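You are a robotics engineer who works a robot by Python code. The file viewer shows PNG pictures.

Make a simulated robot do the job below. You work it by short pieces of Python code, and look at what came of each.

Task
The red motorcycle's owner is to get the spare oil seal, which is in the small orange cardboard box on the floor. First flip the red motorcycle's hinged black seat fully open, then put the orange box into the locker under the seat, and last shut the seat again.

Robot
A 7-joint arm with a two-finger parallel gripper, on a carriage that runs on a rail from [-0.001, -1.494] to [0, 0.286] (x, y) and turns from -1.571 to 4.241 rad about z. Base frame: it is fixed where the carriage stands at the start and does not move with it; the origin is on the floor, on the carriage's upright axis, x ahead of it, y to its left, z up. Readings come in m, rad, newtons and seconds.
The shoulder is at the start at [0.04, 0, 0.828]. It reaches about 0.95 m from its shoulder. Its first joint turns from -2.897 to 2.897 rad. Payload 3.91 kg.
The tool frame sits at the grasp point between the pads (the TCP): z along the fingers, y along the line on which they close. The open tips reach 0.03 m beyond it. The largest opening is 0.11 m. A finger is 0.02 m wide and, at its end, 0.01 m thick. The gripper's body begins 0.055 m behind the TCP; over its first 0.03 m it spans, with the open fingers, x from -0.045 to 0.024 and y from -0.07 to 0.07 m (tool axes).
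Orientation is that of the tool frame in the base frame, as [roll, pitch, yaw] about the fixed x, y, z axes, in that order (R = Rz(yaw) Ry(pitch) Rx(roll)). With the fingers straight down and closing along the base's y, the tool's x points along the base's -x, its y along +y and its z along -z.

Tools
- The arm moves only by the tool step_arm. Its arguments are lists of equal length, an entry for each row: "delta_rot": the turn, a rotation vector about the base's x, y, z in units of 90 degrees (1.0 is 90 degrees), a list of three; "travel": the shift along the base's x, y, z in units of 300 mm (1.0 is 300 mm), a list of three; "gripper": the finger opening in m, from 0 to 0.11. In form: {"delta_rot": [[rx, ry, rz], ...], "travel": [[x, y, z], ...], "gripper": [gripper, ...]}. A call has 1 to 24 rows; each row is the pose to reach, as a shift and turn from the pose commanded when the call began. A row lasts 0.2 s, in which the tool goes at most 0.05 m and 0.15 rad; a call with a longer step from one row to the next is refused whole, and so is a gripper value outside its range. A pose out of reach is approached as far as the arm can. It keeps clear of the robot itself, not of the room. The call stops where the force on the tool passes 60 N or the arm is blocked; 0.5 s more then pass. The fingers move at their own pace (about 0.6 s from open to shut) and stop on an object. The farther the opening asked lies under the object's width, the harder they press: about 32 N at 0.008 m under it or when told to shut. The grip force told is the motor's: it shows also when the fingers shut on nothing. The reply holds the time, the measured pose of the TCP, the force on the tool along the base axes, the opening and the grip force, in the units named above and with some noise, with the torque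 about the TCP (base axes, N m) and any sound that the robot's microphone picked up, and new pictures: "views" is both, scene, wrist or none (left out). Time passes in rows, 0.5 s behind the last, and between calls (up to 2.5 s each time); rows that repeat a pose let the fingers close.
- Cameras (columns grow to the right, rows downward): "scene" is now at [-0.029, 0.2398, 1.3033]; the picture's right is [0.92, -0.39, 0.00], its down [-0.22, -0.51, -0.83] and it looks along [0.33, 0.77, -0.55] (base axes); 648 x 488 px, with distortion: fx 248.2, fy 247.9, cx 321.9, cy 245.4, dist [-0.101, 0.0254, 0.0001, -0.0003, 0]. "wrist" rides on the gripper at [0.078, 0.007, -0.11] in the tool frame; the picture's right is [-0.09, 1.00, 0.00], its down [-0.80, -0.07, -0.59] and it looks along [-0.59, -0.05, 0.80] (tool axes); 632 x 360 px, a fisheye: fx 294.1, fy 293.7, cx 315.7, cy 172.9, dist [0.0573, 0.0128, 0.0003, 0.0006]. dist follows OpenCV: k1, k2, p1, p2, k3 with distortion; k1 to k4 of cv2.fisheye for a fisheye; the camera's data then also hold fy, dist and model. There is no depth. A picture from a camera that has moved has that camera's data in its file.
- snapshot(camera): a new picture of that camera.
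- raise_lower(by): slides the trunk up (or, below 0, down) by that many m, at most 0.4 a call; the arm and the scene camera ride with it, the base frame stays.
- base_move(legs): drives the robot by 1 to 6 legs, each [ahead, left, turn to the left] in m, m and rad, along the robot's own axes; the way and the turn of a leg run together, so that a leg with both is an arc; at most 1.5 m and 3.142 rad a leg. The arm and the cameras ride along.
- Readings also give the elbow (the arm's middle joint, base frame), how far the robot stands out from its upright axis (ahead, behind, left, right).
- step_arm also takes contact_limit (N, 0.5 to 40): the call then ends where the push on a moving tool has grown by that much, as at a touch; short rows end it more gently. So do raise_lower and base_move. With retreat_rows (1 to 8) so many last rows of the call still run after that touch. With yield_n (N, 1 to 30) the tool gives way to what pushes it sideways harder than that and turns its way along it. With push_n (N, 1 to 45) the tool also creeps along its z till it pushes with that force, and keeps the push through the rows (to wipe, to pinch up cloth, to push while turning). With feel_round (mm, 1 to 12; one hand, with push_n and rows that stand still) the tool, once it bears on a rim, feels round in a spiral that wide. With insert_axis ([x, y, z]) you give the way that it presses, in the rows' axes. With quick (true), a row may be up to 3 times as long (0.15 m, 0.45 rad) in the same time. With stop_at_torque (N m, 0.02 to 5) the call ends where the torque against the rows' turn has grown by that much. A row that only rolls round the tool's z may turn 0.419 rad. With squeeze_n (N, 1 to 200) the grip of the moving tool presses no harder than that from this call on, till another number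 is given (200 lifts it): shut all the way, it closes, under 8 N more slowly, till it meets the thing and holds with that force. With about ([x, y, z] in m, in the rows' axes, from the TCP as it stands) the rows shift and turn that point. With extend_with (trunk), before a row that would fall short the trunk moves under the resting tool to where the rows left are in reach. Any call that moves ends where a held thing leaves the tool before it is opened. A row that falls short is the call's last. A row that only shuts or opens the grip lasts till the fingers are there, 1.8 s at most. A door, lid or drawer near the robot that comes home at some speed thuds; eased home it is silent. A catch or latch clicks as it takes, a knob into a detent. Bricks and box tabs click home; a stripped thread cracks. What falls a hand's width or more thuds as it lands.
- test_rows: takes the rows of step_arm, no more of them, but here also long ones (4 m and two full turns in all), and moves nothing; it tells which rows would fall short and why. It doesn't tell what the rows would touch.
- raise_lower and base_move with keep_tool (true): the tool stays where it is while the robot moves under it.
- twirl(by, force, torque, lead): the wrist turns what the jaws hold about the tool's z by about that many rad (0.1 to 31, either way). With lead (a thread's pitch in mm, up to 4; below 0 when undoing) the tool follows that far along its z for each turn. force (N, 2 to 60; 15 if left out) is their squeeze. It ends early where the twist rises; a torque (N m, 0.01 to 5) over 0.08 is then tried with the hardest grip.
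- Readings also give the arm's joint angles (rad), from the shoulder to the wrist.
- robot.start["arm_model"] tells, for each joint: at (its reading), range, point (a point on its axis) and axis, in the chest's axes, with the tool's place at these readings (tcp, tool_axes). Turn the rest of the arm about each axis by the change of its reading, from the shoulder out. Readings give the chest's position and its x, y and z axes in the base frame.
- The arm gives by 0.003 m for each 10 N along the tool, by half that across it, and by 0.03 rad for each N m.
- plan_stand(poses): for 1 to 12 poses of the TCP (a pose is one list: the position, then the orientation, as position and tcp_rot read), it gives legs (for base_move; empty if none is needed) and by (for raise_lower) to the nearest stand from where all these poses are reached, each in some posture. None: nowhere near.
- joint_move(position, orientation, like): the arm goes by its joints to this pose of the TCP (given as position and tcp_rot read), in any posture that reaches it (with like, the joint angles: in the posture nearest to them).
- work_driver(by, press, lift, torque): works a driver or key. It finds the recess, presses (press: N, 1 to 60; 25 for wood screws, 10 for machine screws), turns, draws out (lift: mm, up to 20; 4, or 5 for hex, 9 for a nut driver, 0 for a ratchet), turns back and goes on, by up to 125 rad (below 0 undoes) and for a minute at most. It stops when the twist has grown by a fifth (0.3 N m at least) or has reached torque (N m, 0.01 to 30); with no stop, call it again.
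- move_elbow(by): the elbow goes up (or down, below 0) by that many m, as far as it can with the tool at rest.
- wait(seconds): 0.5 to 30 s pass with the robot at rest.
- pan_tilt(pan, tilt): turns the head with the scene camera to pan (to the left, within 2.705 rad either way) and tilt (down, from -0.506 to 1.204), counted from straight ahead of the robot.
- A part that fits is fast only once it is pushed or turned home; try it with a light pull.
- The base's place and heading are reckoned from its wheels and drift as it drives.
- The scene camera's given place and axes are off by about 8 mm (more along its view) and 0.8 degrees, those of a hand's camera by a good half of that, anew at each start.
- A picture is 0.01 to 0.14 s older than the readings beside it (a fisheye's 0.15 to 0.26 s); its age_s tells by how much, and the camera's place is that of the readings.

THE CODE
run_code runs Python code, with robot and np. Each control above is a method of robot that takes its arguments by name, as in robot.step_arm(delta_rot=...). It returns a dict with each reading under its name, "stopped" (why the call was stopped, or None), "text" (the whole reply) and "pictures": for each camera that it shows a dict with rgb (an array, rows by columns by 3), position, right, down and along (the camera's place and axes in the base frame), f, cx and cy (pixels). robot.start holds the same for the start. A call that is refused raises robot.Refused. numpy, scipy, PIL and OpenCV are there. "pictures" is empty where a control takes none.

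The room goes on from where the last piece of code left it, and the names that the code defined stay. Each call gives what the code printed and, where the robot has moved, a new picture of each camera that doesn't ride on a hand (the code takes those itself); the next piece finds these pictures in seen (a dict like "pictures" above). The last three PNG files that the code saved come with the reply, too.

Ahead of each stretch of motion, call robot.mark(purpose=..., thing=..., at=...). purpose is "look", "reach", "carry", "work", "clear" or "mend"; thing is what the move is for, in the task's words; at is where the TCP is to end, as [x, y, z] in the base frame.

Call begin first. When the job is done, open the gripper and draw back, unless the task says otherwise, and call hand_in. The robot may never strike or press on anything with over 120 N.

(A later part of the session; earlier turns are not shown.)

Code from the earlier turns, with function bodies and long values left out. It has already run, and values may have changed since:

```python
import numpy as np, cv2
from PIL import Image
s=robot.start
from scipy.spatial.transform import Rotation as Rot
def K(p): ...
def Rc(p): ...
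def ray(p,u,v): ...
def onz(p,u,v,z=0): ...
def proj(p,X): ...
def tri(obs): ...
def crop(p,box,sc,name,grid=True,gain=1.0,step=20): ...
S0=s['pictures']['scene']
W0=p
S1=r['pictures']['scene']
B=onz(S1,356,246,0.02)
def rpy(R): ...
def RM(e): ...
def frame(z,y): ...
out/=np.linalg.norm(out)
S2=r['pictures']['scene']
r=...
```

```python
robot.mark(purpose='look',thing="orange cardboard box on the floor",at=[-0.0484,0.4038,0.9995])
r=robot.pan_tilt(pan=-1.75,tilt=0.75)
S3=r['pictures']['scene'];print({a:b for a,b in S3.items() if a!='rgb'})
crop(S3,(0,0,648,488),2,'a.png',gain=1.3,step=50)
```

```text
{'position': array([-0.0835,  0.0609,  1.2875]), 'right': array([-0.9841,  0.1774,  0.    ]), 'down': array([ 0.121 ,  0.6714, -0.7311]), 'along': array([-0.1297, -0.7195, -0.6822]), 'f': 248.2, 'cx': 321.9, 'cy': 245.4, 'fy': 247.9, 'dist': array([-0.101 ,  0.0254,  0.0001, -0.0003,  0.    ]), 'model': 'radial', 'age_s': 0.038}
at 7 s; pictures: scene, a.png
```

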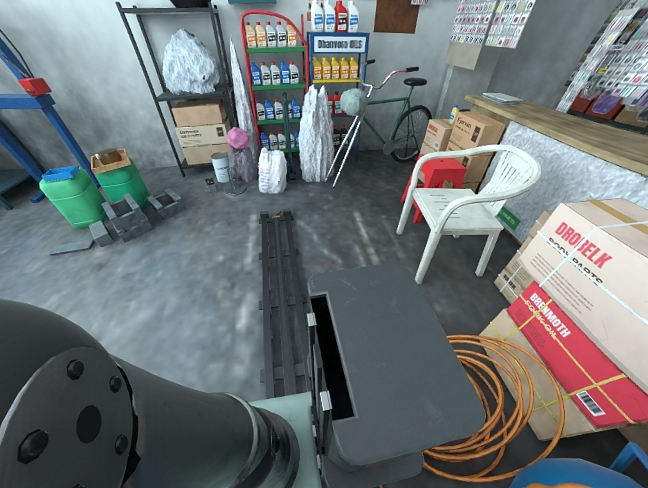

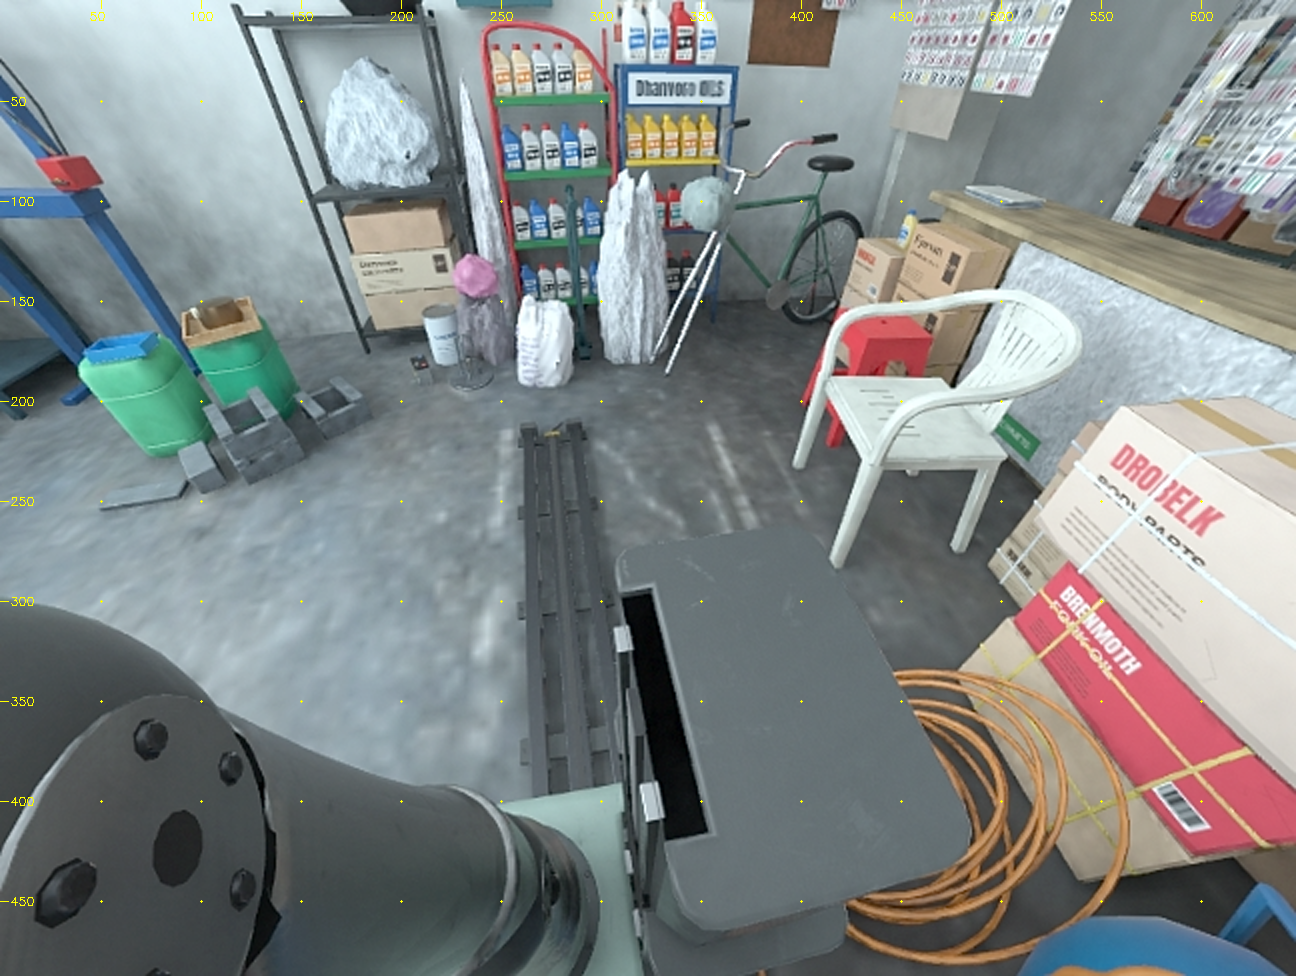

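```python
from scipy.optimize import least_squares
AM=s['arm_model']
def fk(q,chest=np.array([0,0,0.8272]),head=0.,links=False):
    R=np.eye(3);t=np.zeros(3);pts=[]
    for i in range(7):
        a=np.array(AM['axis'][i]);a=a/np.linalg.norm(a);pp=np.array(AM['point'][i])
        pts.append(R@pp+t)
        Ri=Rot.from_rotvec(a*(q[i]-AM['at'][i])).as_matrix()
        t=t+R@(pp-Ri@pp);R=R@Ri
    H=Rot.from_euler('z',head).as_matrix()
    P=H@(R@np.array(AM['tcp'])+t)+chest;Rt=H@R@np.array(AM['tool_axes']).T
    if links: return P,Rt,np.array(pts)@H.T+chest
    return P,Rt
q=np.array(AM['at'])
for q4 in (0.035,0.1,0.2,0.3,0.4,0.5,0.6):
    q[3]=q4;P,R,L=fk(q,links=True);print(q4,np.linalg.norm(L[5]-L[1]))
P0=np.array(s['position']);R0=RM(s['tcp_rot'])
sh=np.array([0.04,0,0.8272])
for D in (0.88,0.90,0.92,0.93,0.94,0.948,0.96):
    z=np.array([0.3,0.77,-0.56]);z/=np.linalg.norm(z)
    R=frame(z,[-0.93,0.36,0])
    r=robot.test_rows(delta_rot=[list(Rot.from_matrix(R@R0.T).as_rotvec()/(np.pi/2))],travel=[list((sh+z*D-P0)/0.3)],gripper=[0.11])
    print(D,r['text'])
```

```text
0.035 0.7411969777499038
0.1 0.7428418681252107
0.2 0.7438412478919374
0.3 0.7429827506418152
0.4 0.7402685268245687
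0.5 0.7357053754420375
0.6 0.7293047274696755
0.88 would fall short: row 1 (row 1: joint 5 at its end (1 is at the shoulder); short by 0.059 m and 0.122 rad; another posture of the arm reaches the last pose; with extend_with the robot looks for a place from which the rows are in reach)
0.9 would fall short: row 1 (row 1: joint 5 at its end (1 is at the shoulder); short by 0.061 m and 0.122 rad; another posture of the arm reaches the last pose; with extend_with the robot looks for a place from which the rows are in reach)
0.92 would fall short: row 1 (row 1: joint 5 at its end (1 is at the shoulder); short by 0.064 m and 0.122 rad; another posture of the arm reaches the last pose; with extend_with the robot looks for a place from which the rows are in reach)
0.93 would fall short: row 1 (row 1: joint 5 at its end (1 is at the shoulder); short by 0.05 m and 0.105 rad; another posture of the arm reaches the last pose; with extend_with the robot looks for a place from which the rows are in reach)
0.94 would fall short: row 1 (row 1: joint 5 at its end (1 is at the shoulder); short by 0.056 m and 0.105 rad; the last pose is in reach with the trunk moved by -0.1 m; with extend_with the robot looks for a place from which the rows are in reach)
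0.948 would fall short: row 1 (row 1: joint 5 at its end (1 is at the shoulder); short by 0.052 m and 0.105 rad; the last pose is in reach with the trunk moved by -0.15 m; with extend_with the robot looks for a place from which the rows are in reach)
0.96 would fall short: row 1 (row 1: joint 5 at its end (1 is at the shoulder); short by 0.041 m and 0.07 rad; the last pose is in reach with the trunk moved by -0.15 m; with extend_with the robot looks for a place from which the rows are in reach)
at 7 s; pictures: scene
```

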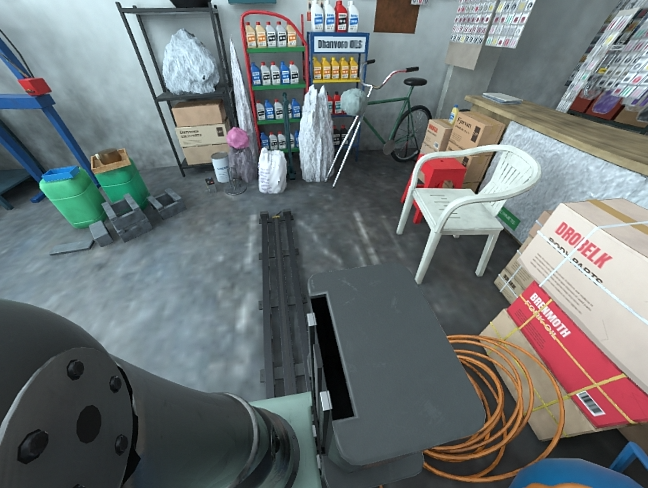

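```python
def rays(p,uv): return np.array([ray(p,u,v) for u,v in uv])
def warp(p,dirn,f=420,W=900,H=900,up=[0,0,1]):
    z=np.array(dirn,float);z/=np.linalg.norm(z);x=np.cross(z,up);x/=np.linalg.norm(x);y=np.cross(z,x)
    u,v=np.meshgrid(np.arange(W)-W/2,np.arange(H)-H/2)
    d=u[...,None]*x+v[...,None]*y+f*z
    c=d.reshape(-1,3)@Rc(p)
    uv=proj(p,p['position']+d.reshape(-1,3)).reshape(H,W,2).astype(np.float32)
    uv[(c[:,2]/np.linalg.norm(c,axis=1)<0.3).reshape(H,W)]=-10
    im=cv2.remap(p['rgb'],uv[...,0],uv[...,1],cv2.INTER_CUBIC)
    return im,uv
sift=cv2.SIFT_create(contrastThreshold=0.02)
def match(a,b,dirn=None):
    if dirn is None: dirn=a['along']+b['along']
    ia,ua=warp(a,dirn,f=330);ib,ub=warp(b,dirn,f=330)
    ka,da=sift.detectAndCompute(cv2.cvtColor(ia,cv2.COLOR_RGB2GRAY),None);kb,db=sift.detectAndCompute(cv2.cvtColor(ib,cv2.COLOR_RGB2GRAY),None)
    o=[]
    for m,n in cv2.BFMatcher().knnMatch(da,db,k=2):
        if m.distance<0.75*n.distance:
            pa=ka[m.queryIdx].pt;pb=kb[m.trainIdx].pt
            A=np.array([cv2.getRectSubPix(np.ascontiguousarray(ua[...,i]),(1,1),pa)[0,0] for i in (0,1)]);Bb=np.array([cv2.getRectSubPix(np.ascontiguousarray(ub[...,i]),(1,1),pb)[0,0] for i in (0,1)])
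            if min(A.min(),Bb.min())<4: continue
            X,e=tri([(a,*A),(b,*Bb)])
            if np.abs(e).max()<4 and np.hypot(pa[0]-pb[0],pa[1]-pb[1])<150: o.append((A,Bb,X))
    return o
M={}
SS=[S0,S1,S2,S3]
for i,j in [(0,1),(0,2),(2,3),(1,3)]:
    M[i,j]=match(SS[i],SS[j]);print(i,j,len(M[i,j]))
def corr(p,x):
    R=Rc(p);R2=R@Rot.from_rotvec(x[:3]).as_matrix();o=dict(p);o['position']=p['position']+R@x[3:6];o['right'],o['down'],o['along']=R2.T;return o
CR={k:(rays(SS[k[0]],[m[0] for m in v])@Rc(SS[k[0]]),rays(SS[k[1]],[m[1] for m in v])@Rc(SS[k[1]])) for k,v in M.items()}
def res(x):
    o=[x[:3]/0.01*0.5,x[3:]/0.006*0.5]
    for (i,j),(ca,cb) in CR.items():
        a=corr(SS[i],x);b=corr(SS[j],x);da=ca@Rc(a).T;db=cb@Rc(b).T;t=b['position']-a['position']
        n=np.cross(t,da);n/=np.linalg.norm(n,axis=1)[:,None];o.append((n*db).sum(1)*248)
    return np.concatenate(o)
so=least_squares(res,np.zeros(6),loss='soft_l1',f_scale=0.5);XS=so.x
print(np.degrees(XS[:3]),XS[3:],np.median(np.abs(res(np.zeros(6)))),np.median(np.abs(so.fun)))
print(np.degrees(np.sqrt(np.diag(np.linalg.inv(so.jac.T@so.jac)))[:3]*0.5))
print(onz(corr(S0,XS),148,445,0.02),onz(corr(S1,XS),356,246,0.02),tri([(corr(S0,XS),148,445),(corr(S1,XS),356,246)]))
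print(onz(corr(S1,XS),380,378,0.04),onz(corr(S3,XS),276,217,0.04))
```

```text
0 1 48
0 2 247
2 3 29
1 3 83
[-0.4994  0.2068 -0.2089] [-0.007   0.0078  0.0004] 1.3659185885747798 0.15929529815134025
[0.0397 0.0659 0.0521]
[-0.597  0.84   0.02 ] [-0.5937  0.8436  0.02  ] (array([-0.5717,  0.8129,  0.0779]), [array([-0., -0.]), array([-0.,  0.])])
[-0.0093  0.4375  0.04  ] [ 0.     -1.6234  0.04  ]
at 7 s; pictures: none, as the robot has not moved
```

```python
C0,C1,C2,C3=[corr(p,XS) for p in SS]
pts={
'screw':[(C2,112,325),(W0,508.5,181.5),(C1,582,395)],
'lockerFLbot':[(C2,83.5,315.5),(W0,538.5,193.5)],
'seatFLlow':[(C2,64,304),(W0,557,211)],
'seatFLup':[(C2,52,294),(W0,562,232)],
'redcorner':[(C2,91,326),(W0,530,181)],
'seatFRtop':[(C2,54.5,241.5),(C0,353,220)],
'kinkL':[(C2,113,277.5),(C0,367.5,266)],
'redstepbot':[(C2,161,281.5),(C0,391.5,289)],
'seatRLlow':[(C2,298.5,190.5),(C0,588,311)],
'seatRLup':[(C2,298.5,187.5),(C0,590.5,308)],
'seatRLtop':[(C2,297.5,177.5),(C0,598.5,297)],
'railL':[(C2,291,201.5),(C0,566,316)],
'railRbend':[(C2,298.5,150.5),(C0,621,265)],
'railRend':[(C2,275.5,163),(C0,572.5,263.5)],
'D':[(C2,239.5,241.5),(C0,475,312.5)],
'tailR':[(C2,304.5,165),(C0,614,285.5)],
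'flap':[(C2,335,217),(C0,617,375.5)],
}
for k,v in pts.items(): print(k,*tri(v))
crop(S0,(315,205,435,305),10,'a.png',gain=1.8,step=10)
crop(S0,(528,245,648,355),10,'b.png',gain=1.5,step=10)
crop(S1,(448,100,648,488),3,'c.png',gain=1.5,step=20)
for m in M[0,2]:
    X,e=tri([(C0,*m[0]),(C2,*m[1])])
    if X[0]<1.3 and X[1]<1.1 and X[2]>0.4: print(m[1],X)
```

```text
screw [0.2159 0.667  0.743 ] [array([ 7.2, 12. ]), array([-33.5,  12.2]), array([ 20.8, -32.5])]
lockerFLbot [0.2798 0.8692 0.6925] [array([-1.1, -0.6]), array([-1.3, -0.8])]
seatFLlow [0.2749 0.8757 0.7564] [array([-1.2, -0.6]), array([-1.3, -0.7])]
seatFLup [0.2627 0.8374 0.8228] [array([-0.3, -0.1]), array([-0.3, -0.2])]
redcorner [0.2665 0.8579 0.6614] [array([-1.6, -0.9]), array([-1.8, -1.1])]
seatFRtop [0.4354 1.0118 0.8194] [array([-0. , -0.1]), array([-0. ,  0.1])]
kinkL [0.3586 0.7702 0.78  ] [array([-0.2, -0.5]), array([-0.2,  0.4])]
redstepbot [0.4318 0.7136 0.6884] [array([-1. , -2.1]), array([-0.6,  2. ])]
seatRLlow [0.8073 0.3284 0.8007] [array([-0.1, -0.3]), array([-0.2,  0.3])]
seatRLup [0.8198 0.3303 0.8056] [array([-0. , -0.2]), array([-0.2,  0.2])]
seatRLtop [0.8404 0.3358 0.8354] [array([-0. , -0.1]), array([-0.1,  0.1])]
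railL [0.7775 0.3532 0.7691] [array([-0., -0.]), array([-0.,  0.])]
railRbend [1.1008 0.3772 0.8335] [array([-0.1, -0.6]), array([-0.5,  0.7])]
railRend [0.9992 0.4608 0.8139] [array([-0. , -0.1]), array([-0.1,  0.1])]
D [0.629  0.5181 0.6871] [array([0. , 0.1]), array([ 0.1, -0.1])]
tailR [1.1494 0.3608 0.7389] [array([-0. , -0.2]), array([-0.2,  0.3])]
flap [1.0159 0.1945 0.5299] [array([0. , 0.2]), array([ 0.2, -0.3])]
[100.8412 280.0462] [0.349  0.8058 0.7745]
[109.9131 277.4532] [0.3399 0.7486 0.8038]
[43.6334 14.6864] [0.7054 0.8884 1.3111]
[150.4206 180.7298] [0.6827 0.8138 0.9063]
[182.6294 262.0826] [0.4871 0.652  0.7177]
[190.2178 267.4723] [0.4819 0.6295 0.7011]
[183.608  238.5906] [0.5057 0.6235 0.8032]
[240.2973 236.4156] [0.6352 0.5129 0.707 ]
[242.6758 236.9728] [0.6386 0.5063 0.7035]
[251.6006 247.2551] [0.651  0.4891 0.6423]
[234.0523 204.4543] [0.6878 0.532  0.811 ]
[254.8356 235.3618] [0.6647 0.4717 0.6915]
[266.6528 232.995 ] [0.7131 0.4444 0.6622]
[263.819  226.8404] [0.6943 0.4432 0.7088]
[250.9913 198.5015] [0.7017 0.4722 0.8241]
[266.1403 224.0042] [0.7222 0.4433 0.7   ]
[271.7577 224.2038] [0.7293 0.4241 0.6944]
[275.2668 221.7841] [0.7306 0.4095 0.7087]
[275.2668 221.7841] [0.7306 0.4095 0.7087]
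[282.7343 216.3239] [0.9346 0.4383 0.5753]
[266.9968 183.6032] [0.8003 0.4425 0.8268]
[267.657  188.9074] [0.7273 0.4173 0.8468]
[289.4678 221.9667] [0.7874 0.3696 0.6622]
[273.7149 182.7424] [0.81   0.4198 0.826 ]
[272.1588 170.5198] [0.9036 0.4495 0.8267]
[296.5139 221.1156] [0.8369 0.3516 0.6285]
[296.5139 221.1156] [0.8369 0.3516 0.6285]
[281.7524 176.7506] [0.8467 0.3972 0.832 ]
[292.3368 201.4761] [0.7868 0.3504 0.7636]
[286.0534 183.0397] [0.825  0.3774 0.8187]
[286.2753 173.0032] [0.9007 0.3923 0.8202]
[286.2753 173.0032] [0.9007 0.3923 0.8202]
[315.3421 154.8178] [-2.0814 -0.0952  2.1914]
[300.6942 186.1609] [0.8139 0.3207 0.8166]
at 7 s; pictures: a.png, b.png, c.png
```

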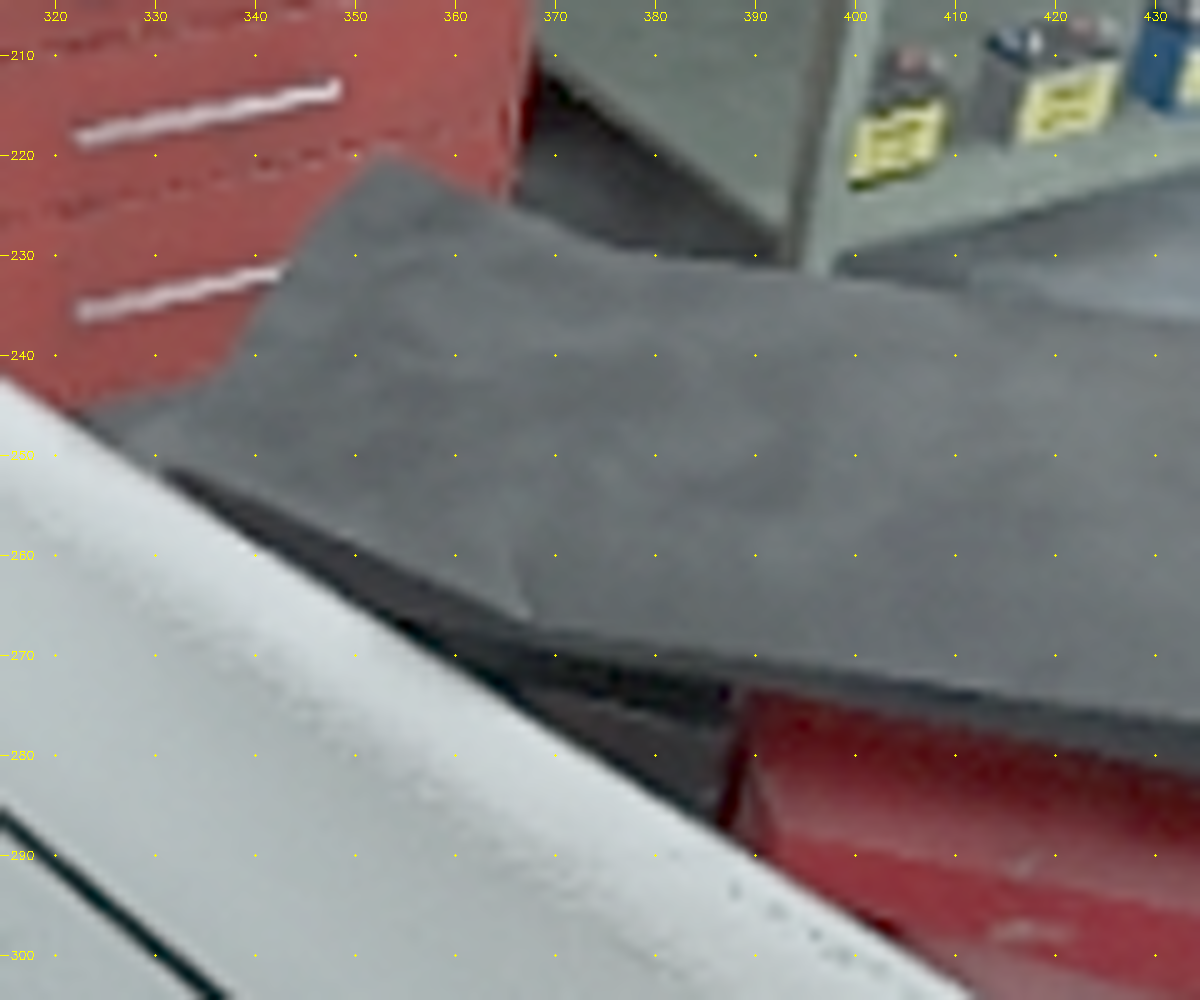

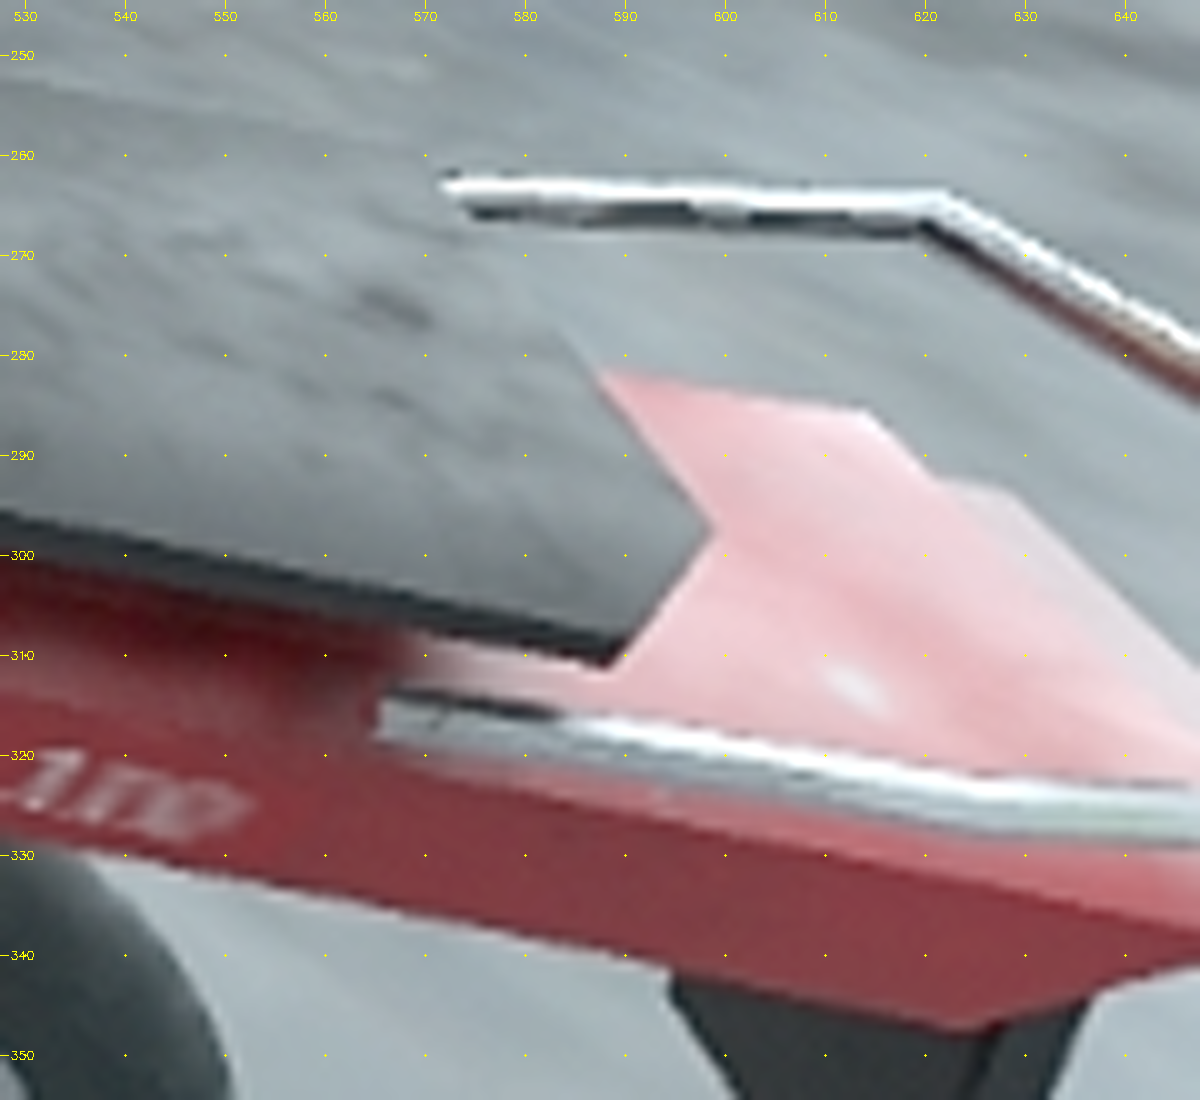

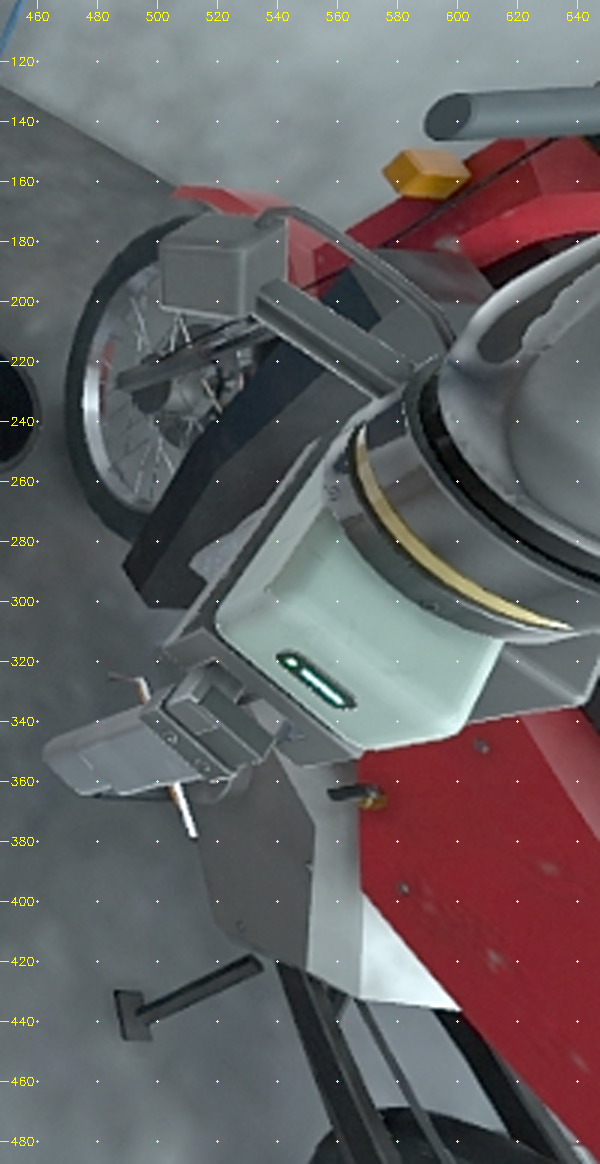

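```python
from scipy.spatial.transform import Slerp
from scipy.interpolate import PchipInterpolator, CubicSpline
def onplane(p,u,v,n,c):
    d=ray(p,u,v);n=np.array(n,float);return p['position']+d*(c-n@p['position'])/(n@d)
print('grip end',onplane(C1,597,138,[1,1,0],0.85),'mirror',onplane(C0,186,137,[1,1,0],0.9),'speedo',onplane(C0,258,164,[1,1,0],1.34), 'rmirror',onplane(C0,290,113,[1,1,0],1.78))
cur={'P':P0.copy(),'R':R0.copy(),'g':0.11}
def mkrows(poses,g):
    gs=g if hasattr(g,'__len__') else [g]*len(poses)
    return dict(delta_rot=[[float(a) for a in Rot.from_matrix(R@cur['R'].T).as_rotvec()/(np.pi/2)] for P,R in poses],travel=[[float(a) for a in (P-cur['P'])/0.3] for P,R in poses],gripper=[float(a) for a in gs])
def path(wps,dv=0.04,dw=0.125,start=None,ease=True):
    W=[start or (cur['P'],cur['R'])]+list(wps)
    Ps=np.array([w[0] for w in W]);Rs=Rot.from_matrix(np.array([w[1] for w in W]))
    seg=[max(np.linalg.norm(Ps[i+1]-Ps[i])/dv,(Rs[i+1]*Rs[i].inv()).magnitude()/dw,1e-3) for i in range(len(W)-1)]
    T=np.r_[0,np.cumsum(seg)];f=PchipInterpolator(T,Ps);sl=Slerp(T,Rs)
    tt=np.linspace(0,T[-1],600);pp=f(tt);rr=sl(tt)
    ds=np.maximum(np.linalg.norm(np.diff(pp,axis=0),axis=1)/dv,(rr[1:]*rr[:-1].inv()).magnitude()/dw)+1e-9;S=np.r_[0,np.cumsum(ds)]
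    n=max(1,int(np.ceil(S[-1]+(1 if ease else 0))));w=np.ones(n)
    if ease and n>1: w[0]=w[-1]=0.5
    ts=np.clip(np.interp(np.cumsum(w)/w.sum()*S[-1],S,tt),0,T[-1])
    return [(f(t),sl(t).as_matrix()) for t in ts]
def sync(r):
    cur['P']=np.array(r['position']);cur['R']=RM(r['tcp_rot'])
def go(poses,g,**kw):
    global last
    r=robot.step_arm(**mkrows(poses,g),**kw);last=r
    if r['stopped'] or 'yield_n' in kw: sync(r)
    else: cur['P'],cur['R']=np.array(poses[-1][0]),poses[-1][1]
    print(r['text']);print('stopped',r['stopped'],'err',np.array(r['position'])-poses[-1][0],Rot.from_matrix(RM(r['tcp_rot'])@poses[-1][1].T).as_rotvec())
    return r
def test(poses,g=0.11): print(len(poses),robot.test_rows(**mkrows(poses,g))['text'])
LO,HI=np.array(AM['range']).T
def ik(P,R,q0,chest,head,wq=0.01):
    def f(q):
        p,r=fk(q,chest,head);return np.r_[(p-P)*5,Rot.from_matrix(r@R.T).as_rotvec(),(q-q0)*wq]
    o=least_squares(f,np.clip(q0,LO+1e-3,HI-1e-3),bounds=(LO,HI));return o.x,np.linalg.norm(o.fun[:3])/5,np.linalg.norm(o.fun[3:6])
U=np.array([1,-1,0])/2**.5;V=np.array([1,1,0])/2**.5;Z=np.array([0,0,1.])
F=np.array([0.275,0.876,0.756])
Rg=frame(V,Z);Pg=F+0.45*U+[0,0,0.055]
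Ppre=F+0.45*U-0.13*V;Ppre[2]=0.785
ps=path([(Ppre,Rg)]);test(ps);print(Ppre)
q=np.array(s['joint angles'])
for P,R in ps: q,e1,e2=ik(P,R,q,np.array([0,0,0.8272]),0)
print(q,e1,e2)
for a in np.linspace(0,1,8): q,e1,e2=ik(Ppre,Rg,q,np.array([0,0.286*a,0.8272]),0.9*a)
print(q,e1,e2)
for a in range(0,121,15):
    Ra=Rot.from_rotvec(-V*np.radians(a)).as_matrix()
    P=F+Ra@(Pg-F);q,e1,e2=ik(P,Ra@Rg,q,np.array([0,0.286,0.8272]),0.9);print(a,P,q,round(e1,4),fk(q,np.array([0,0.286,0.8272]),0.9,True)[2][3])
```

```text
grip end [-0.0964  0.9464  0.9768] mirror [-0.0981  0.9981  1.185 ] speedo [0.1165 1.2235 1.029 ] rmirror [0.3258 1.4542 1.1841]
16 would fall short: row 14, 15, 16 (row 14: joint 5, 7 at its end (1 is at the shoulder); short by 0.014 m and 0.052 rad; another posture of the arm reaches the last pose; with extend_with the robot looks for a place from which the rows are in reach)
[0.5013 0.4659 0.785 ]
[-1.6334  1.1161 -1.1022  2.0383  0.0889 -1.1079  2.4651] 1.7448469099811261e-06 1.6126264437534276e-05
[-0.1771  1.2193 -1.2549  2.4154 -0.2499 -2.0071  2.6204] 1.7742773886536313e-05 0.00015242323010363076
0 [0.5932 0.5578 0.811 ] [-0.2622  1.1851 -1.2632  2.0997 -0.2242 -1.6114  2.6944] 0.0 [0.1997 0.63   0.9596]
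15 [0.5723 0.5787 0.9256] [-0.4433  1.1318 -1.5768  2.1128 -0.3729 -1.5153  2.6631] 0.0 [0.1394 0.6438 0.9889]
30 [0.5311 0.6199 1.0286] [-0.6271  1.152  -1.8811  2.072  -0.5215 -1.4099  2.6678] 0.0 [0.076  0.6579 0.9923]
45 [0.4725 0.6785 1.1131] [-0.7752  1.2188 -2.1357  1.9818 -0.6692 -1.3089  2.697 ] 0.0 [0.0204 0.6685 0.9773]
60 [0.4004 0.7506 1.1732] [-0.8819  1.3026 -2.3308  1.8505 -0.8144 -1.2187  2.7406] 0.0 [-0.0235  0.6746  0.9531]
75 [0.3198 0.8312 1.2049] [-0.9529  1.3885 -2.4768  1.6867 -0.9551 -1.1445  2.7962] 0.0 [-0.0551  0.6776  0.9255]
90 [0.2361 0.9149 1.206 ] [-1.0141  1.4573 -2.5656  1.4971 -1.1085 -1.0682  2.8498] 0.0 [-0.0815  0.6765  0.9019]
105 [0.1551 0.9959 1.1764] [-1.0887  1.4984 -2.5656  1.2853 -1.3166 -0.967   2.9039] 0.0 [-0.109   0.6701  0.8864]
120 [0.0822 1.0688 1.1182] [-1.1135  1.5487 -2.5656  1.0503 -1.5208 -0.9188  2.9971] 0.0 [-0.1188  0.6689  0.8674]
at 7 s; pictures: scene
```

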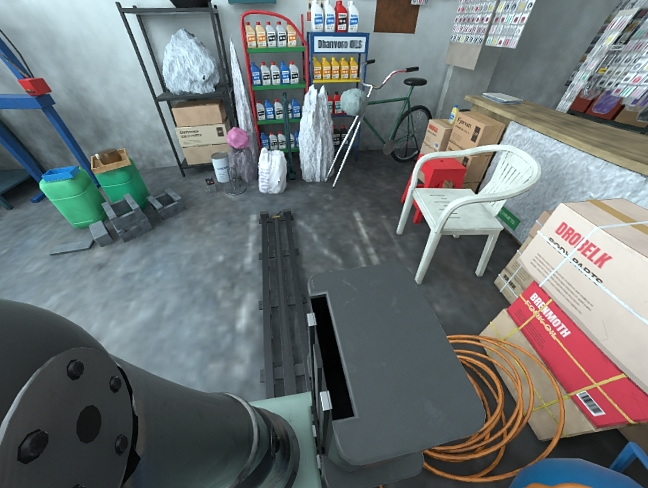

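```python
def ik3(P,R,q0,chest,head,q3=0,w3=0.05):
    def f(q):
        p,r=fk(q,chest,head);return np.r_[(p-P)*5,Rot.from_matrix(r@R.T).as_rotvec(),(q-q0)*0.003,(q[2]-q3)*w3]
    o=least_squares(f,np.clip(q0,LO+1e-3,HI-1e-3),bounds=(LO,HI));return o.x,np.linalg.norm(o.fun[:3])/5,np.linalg.norm(o.fun[3:6])
c0=np.array([0,0,0.8272]);c1=np.array([0,0.286,0.8272])
qa,e1,e2=ik3(Ppre,Rg,np.array([-0.8,0.6,0,2,0,-1,1.57]),c0,0);print(qa,e1,e2)
qs=np.array(s['joint angles'])
for a in np.linspace(0,1,9):
    P,R,L=fk(qs+(qa-qs)*a,c0,0,True);print(P,'to bike side',round((F-P)@V,3),L[3])
q=qa
for a in np.linspace(0,1,8): q,e1,e2=ik3(Ppre,Rg,q,np.array([0,0.286*a,0.8272]),0.9*a)
print(q,e1,e2)
for a in range(0,121,15):
    Ra=Rot.from_rotvec(-V*np.radians(a)).as_matrix()
    P=F+Ra@(Pg-F);q,e1,e2=ik3(P,Ra@Rg,q,c1,0.9);print(a,P,q,round(e1,4),fk(q,c1,0.9,True)[2][3])
```

```text
[-0.7928  0.6827 -0.      2.0382  0.008  -1.15    1.5675] 2.0945966612185175e-07 2.2502375865637e-06
[-0.0479  0.4045  0.9997] to bike side 0.562 [0.0321 0.0513 1.2056]
[-0.0015  0.479   0.952 ] to bike side 0.476 [0.042  0.082  1.2002]
[0.0607 0.5394 0.9102] to bike side 0.39 [0.0573 0.1105 1.1924]
[0.1354 0.5814 0.8744] to bike side 0.307 [0.0777 0.1358 1.1821]
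[0.2177 0.6019 0.8449] to bike side 0.234 [0.1024 0.1573 1.1696]
[0.3016 0.5993 0.8216] to bike side 0.177 [0.1308 0.174  1.1548]
[0.3808 0.574  0.8041] to bike side 0.139 [0.162  0.1856 1.1379]
[0.4491 0.5282 0.7922] to bike side 0.123 [0.195  0.1916 1.119 ]
[0.5013 0.4659 0.785 ] to bike side 0.13 [0.2289 0.1917 1.0982]
[ 0.8881  0.5459 -0.0009  2.4152 -0.7825 -1.4424  1.698 ] 4.3697461536559116e-07 2.901515015503368e-06
0 [0.5932 0.5578 0.811 ] [ 0.6785  0.5984  0.0006  2.0995 -0.6104 -1.1991  1.8191] 0.0 [0.2642 0.3712 1.1199]
15 [0.5723 0.5787 0.9256] [ 0.6182  0.3244 -0.0001  2.1126 -0.6263 -0.9675  1.6984] 0.0 [0.1757 0.361  1.1753]
30 [0.5311 0.6199 1.0286] [ 0.4888  0.1015  0.0003  2.0717 -0.6058 -0.6965  1.5355] 0.0 [0.0947 0.3478 1.2014]
45 [0.4725 0.6785 1.1131] [ 0.2805 -0.0395  0.001   1.9815 -0.4306 -0.4045  1.1849] 0.0 [0.0434 0.3306 1.2084]
60 [0.4004 0.7506 1.1732] [ 0.0073 -0.0757  0.0032  1.8501  0.5015 -0.2312  0.0336] 0.0 [0.0304 0.3244 1.209 ]
75 [0.3198 0.8312 1.2049] [-0.2836 -0.0041  0.0011  1.6863  1.3132 -0.4136 -1.0289] 0.0 [0.0385 0.351  1.2074]
90 [0.2361 0.9149 1.206 ] [-0.5248  0.1538  0.0007  1.4966  1.4645 -0.6442 -1.4383] 0.0 [0.0388 0.4119 1.1969]
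105 [0.1551 0.9959 1.1764] [-0.6982  0.3679  0.0003  1.2847  1.4937 -0.8162 -1.7204] 0.0 [0.0202 0.4892 1.1682]
120 [0.0822 1.0688 1.1182] [-0.8142  0.6174  0.0001  1.0496  1.4992 -0.9322 -1.9747] 0.0 [-0.011   0.5656  1.1152]
at 7 s; pictures: none, as the robot has not moved
```

```python
robot.mark(purpose='reach',thing="red motorcycle's black seat",at=[float(a) for a in Ppre])
r=robot.joint_move(position=[float(a) for a in Ppre],orientation=[float(a) for a in rpy(Rg)],like=[float(a) for a in qa]);print(r['text'])
cur['P'],cur['R']=Ppre.copy(),Rg.copy()
r=robot.pan_tilt(pan=-0.05,tilt=0.55);S4=r['pictures']['scene']
W1=robot.snapshot(camera='wrist')['pictures']['wrist']
crop(W1,(0,0,632,360),2,'a.png',gain=1.4,step=50)
```

```text
t: 10.7
position: [0.5018, 0.4654, 0.7831]
tcp_rot: [1.57, 0.001, 2.353]
ft_force: [-0.3, 0.4, 0.5]
moment: [-0.01, -0.02, 0.04]
grip_width: 0.11
gripper_force: 0.1
joint angles: [-0.764, 0.684, 0.035, 2.039, 0.01, -1.154, 1.545]
elbow: [0.2366, 0.188, 1.097]
trunk travel left (down, up): [-0.273, 0.317]
robot x, y, heading: [0.0001, -0.0002, -0.003]
stands out: [0.53, 0.209, 0.496, 1.704]
chest position: [0.0001, -0.0002, 0.8269]
chest axes: [[1.0, 0.0, 0.0], [0.0, 1.0, 0.0], [0.0, 0.0, 1.0]]
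head pan, tilt: [-1.749, 0.75]
at 13 s; pictures: scene, a.png
```

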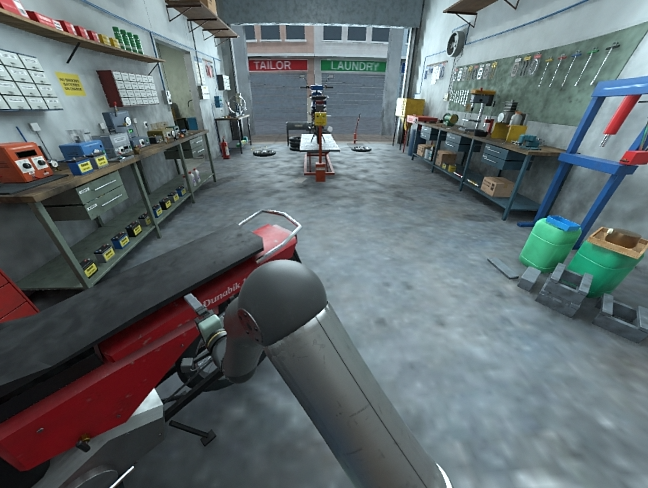

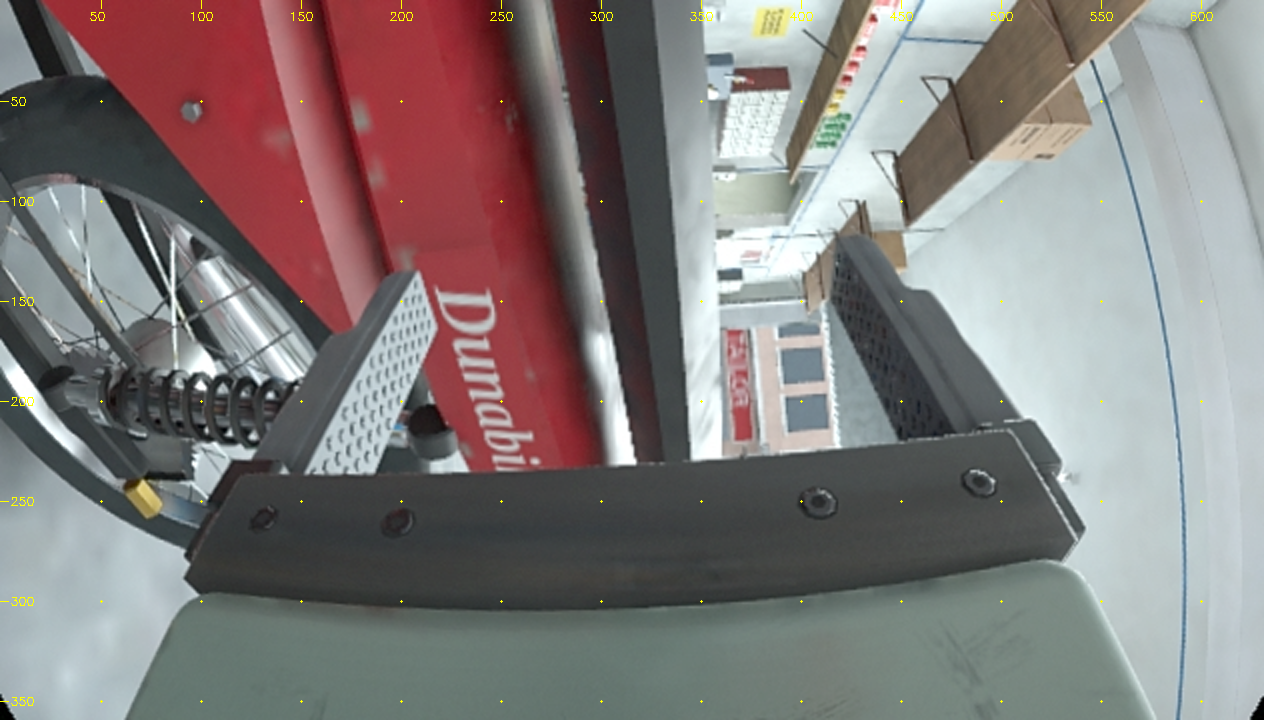

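```python
r=robot.base_move(legs=[[0,0.286,0],[0,0,0.9]],keep_tool=True);print(r['text'],r['stopped'])
S5=r['pictures']['scene'];C5=corr(S5,XS);C4=corr(S4,XS);last=r
W2=robot.snapshot(camera='wrist')['pictures']['wrist']
im,uvw=warp(W2,V+0.5*U,f=800,W=1100,H=900)
Image.fromarray((255*(im/255.)**(1/1.6)).astype(np.uint8)).save('a.png')
crop(S5,(250,150,648,420),3,'b.png',gain=1.5,step=20)
```

```text
t: 26.4
position: [0.5012, 0.4642, 0.785]
tcp_rot: [1.573, -0.002, 2.351]
ft_force: [-0.1, 0.2, -0.1]
moment: [-0.01, 0.02, 0.0]
grip_width: 0.11
gripper_force: 0.0
joint angles: [0.319, 0.656, -0.635, 2.417, -0.675, -1.681, 1.962]
elbow: [0.2501, 0.4427, 1.1099]
trunk travel left (down, up): [-0.273, 0.317]
robot x, y, heading: [-0.0009, 0.2865, 0.9]
stands out: [0.481, 1.633, 0.242, 1.332]
chest position: [0.0005, 0.289, 0.8277]
chest axes: [[0.6223, 0.7827, 0.0], [-0.7827, 0.6223, -0.0001], [0.0, 0.0, 1.0]]
head pan, tilt: [-0.051, 0.548] None
at 26 s; pictures: scene, a.png, b.png
```

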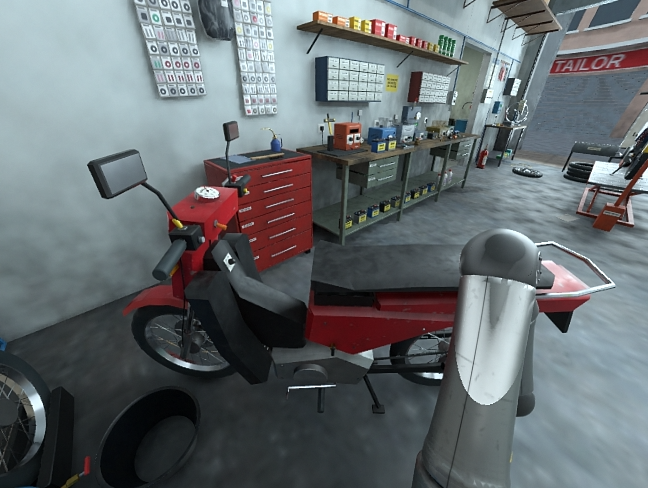

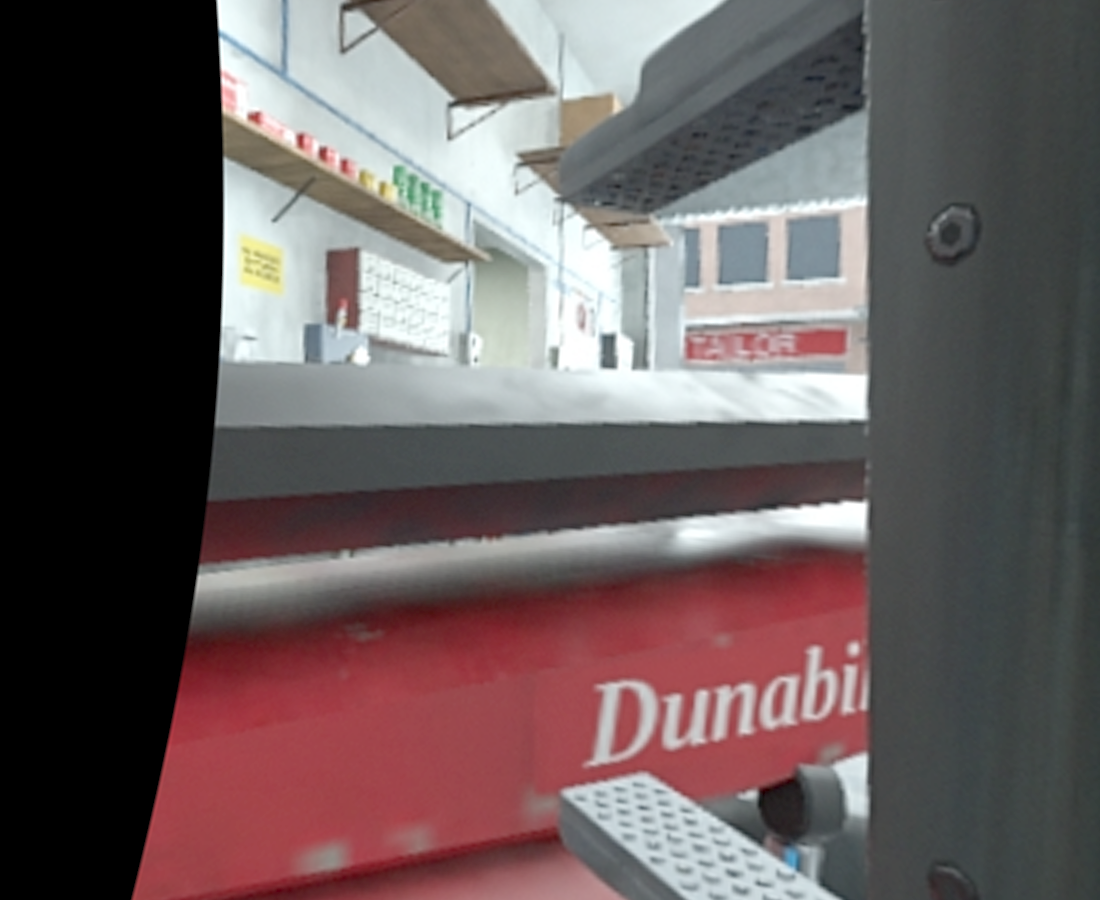

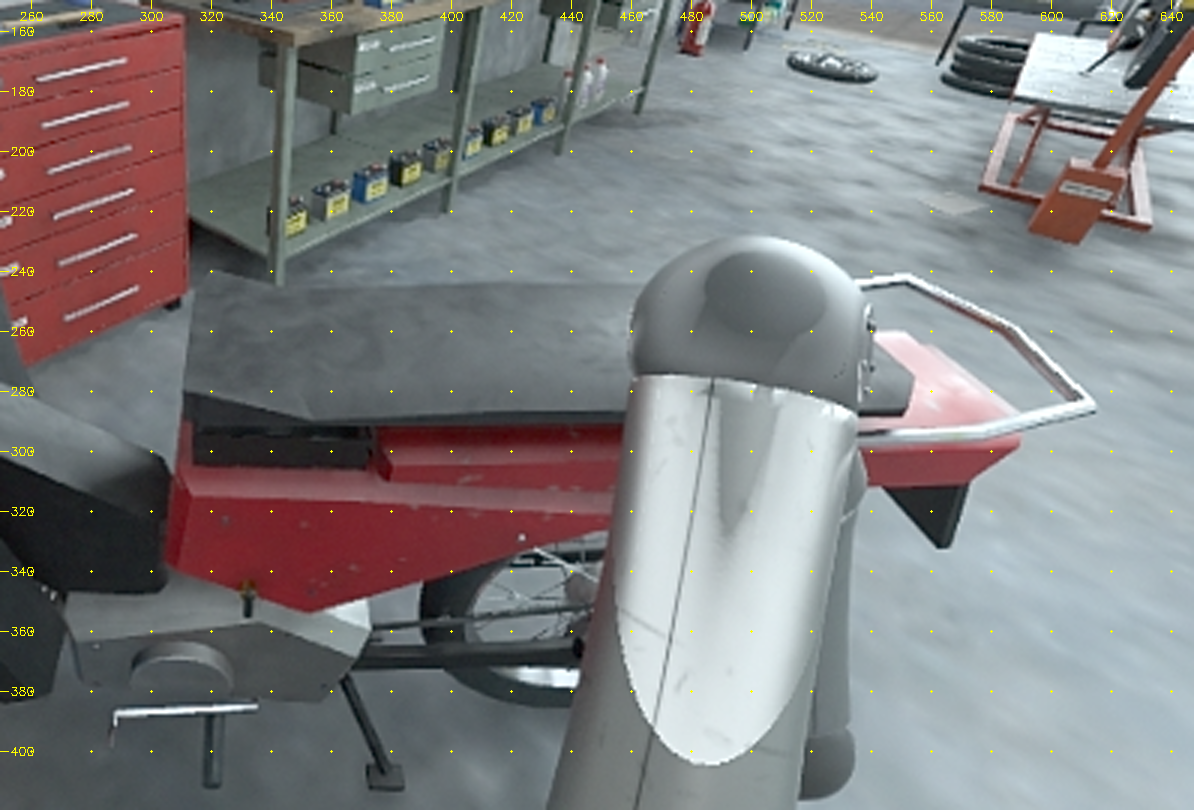

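```python
crop(S5,(295,230,405,330),11,'a.png',gain=2.0,step=10)
crop(S5,(515,230,625,340),9,'b.png',gain=1.5,step=10)
crop(S4,(130,200,320,380),6,'c.png',gain=1.6,step=10)
mm=match(W1,C4,[1,0.45,0.3])+[];print(len(mm))
mm2=match(W2,C5,[1,0.6,0.3]);print(len(mm2))
for m in mm[:20]: print(m[0],*tri([(W1,*m[0]),(C4,*m[1])]))
```

```text
code9:8: RuntimeWarning: overflow encountered in cast
  uv=proj(p,p['position']+d.reshape(-1,3)).reshape(H,W,2).astype(np.float32)
6
4
[426.3904  31.7775] [2.8383 2.1195 1.8485] [array([0.1, 2.6]), array([-3.9, -0.5])]
[390.662  47.354] [3.2461 2.2394 1.5703] [array([ 0.1, -1.1]), array([1.4, 0.2])]
[380.9822  53.9249] [3.3809 2.2322 1.4772] [array([ 0.1, -0.7]), array([0.8, 0.1])]
[419.0841  57.6199] [3.3658 2.1647 1.9223] [array([ 0.2, -1. ]), array([1.4, 0.4])]
[373.6026 126.6518] [6.4173 2.2705 1.7886] [array([ 0.3, -1. ]), array([1.1, 0.4])]
[375.2834 137.3088] [7.2274 2.263  1.9485] [array([ 0.8, -1.8]), array([2. , 1.1])]
at 26 s; pictures: a.png, b.png, c.png
```

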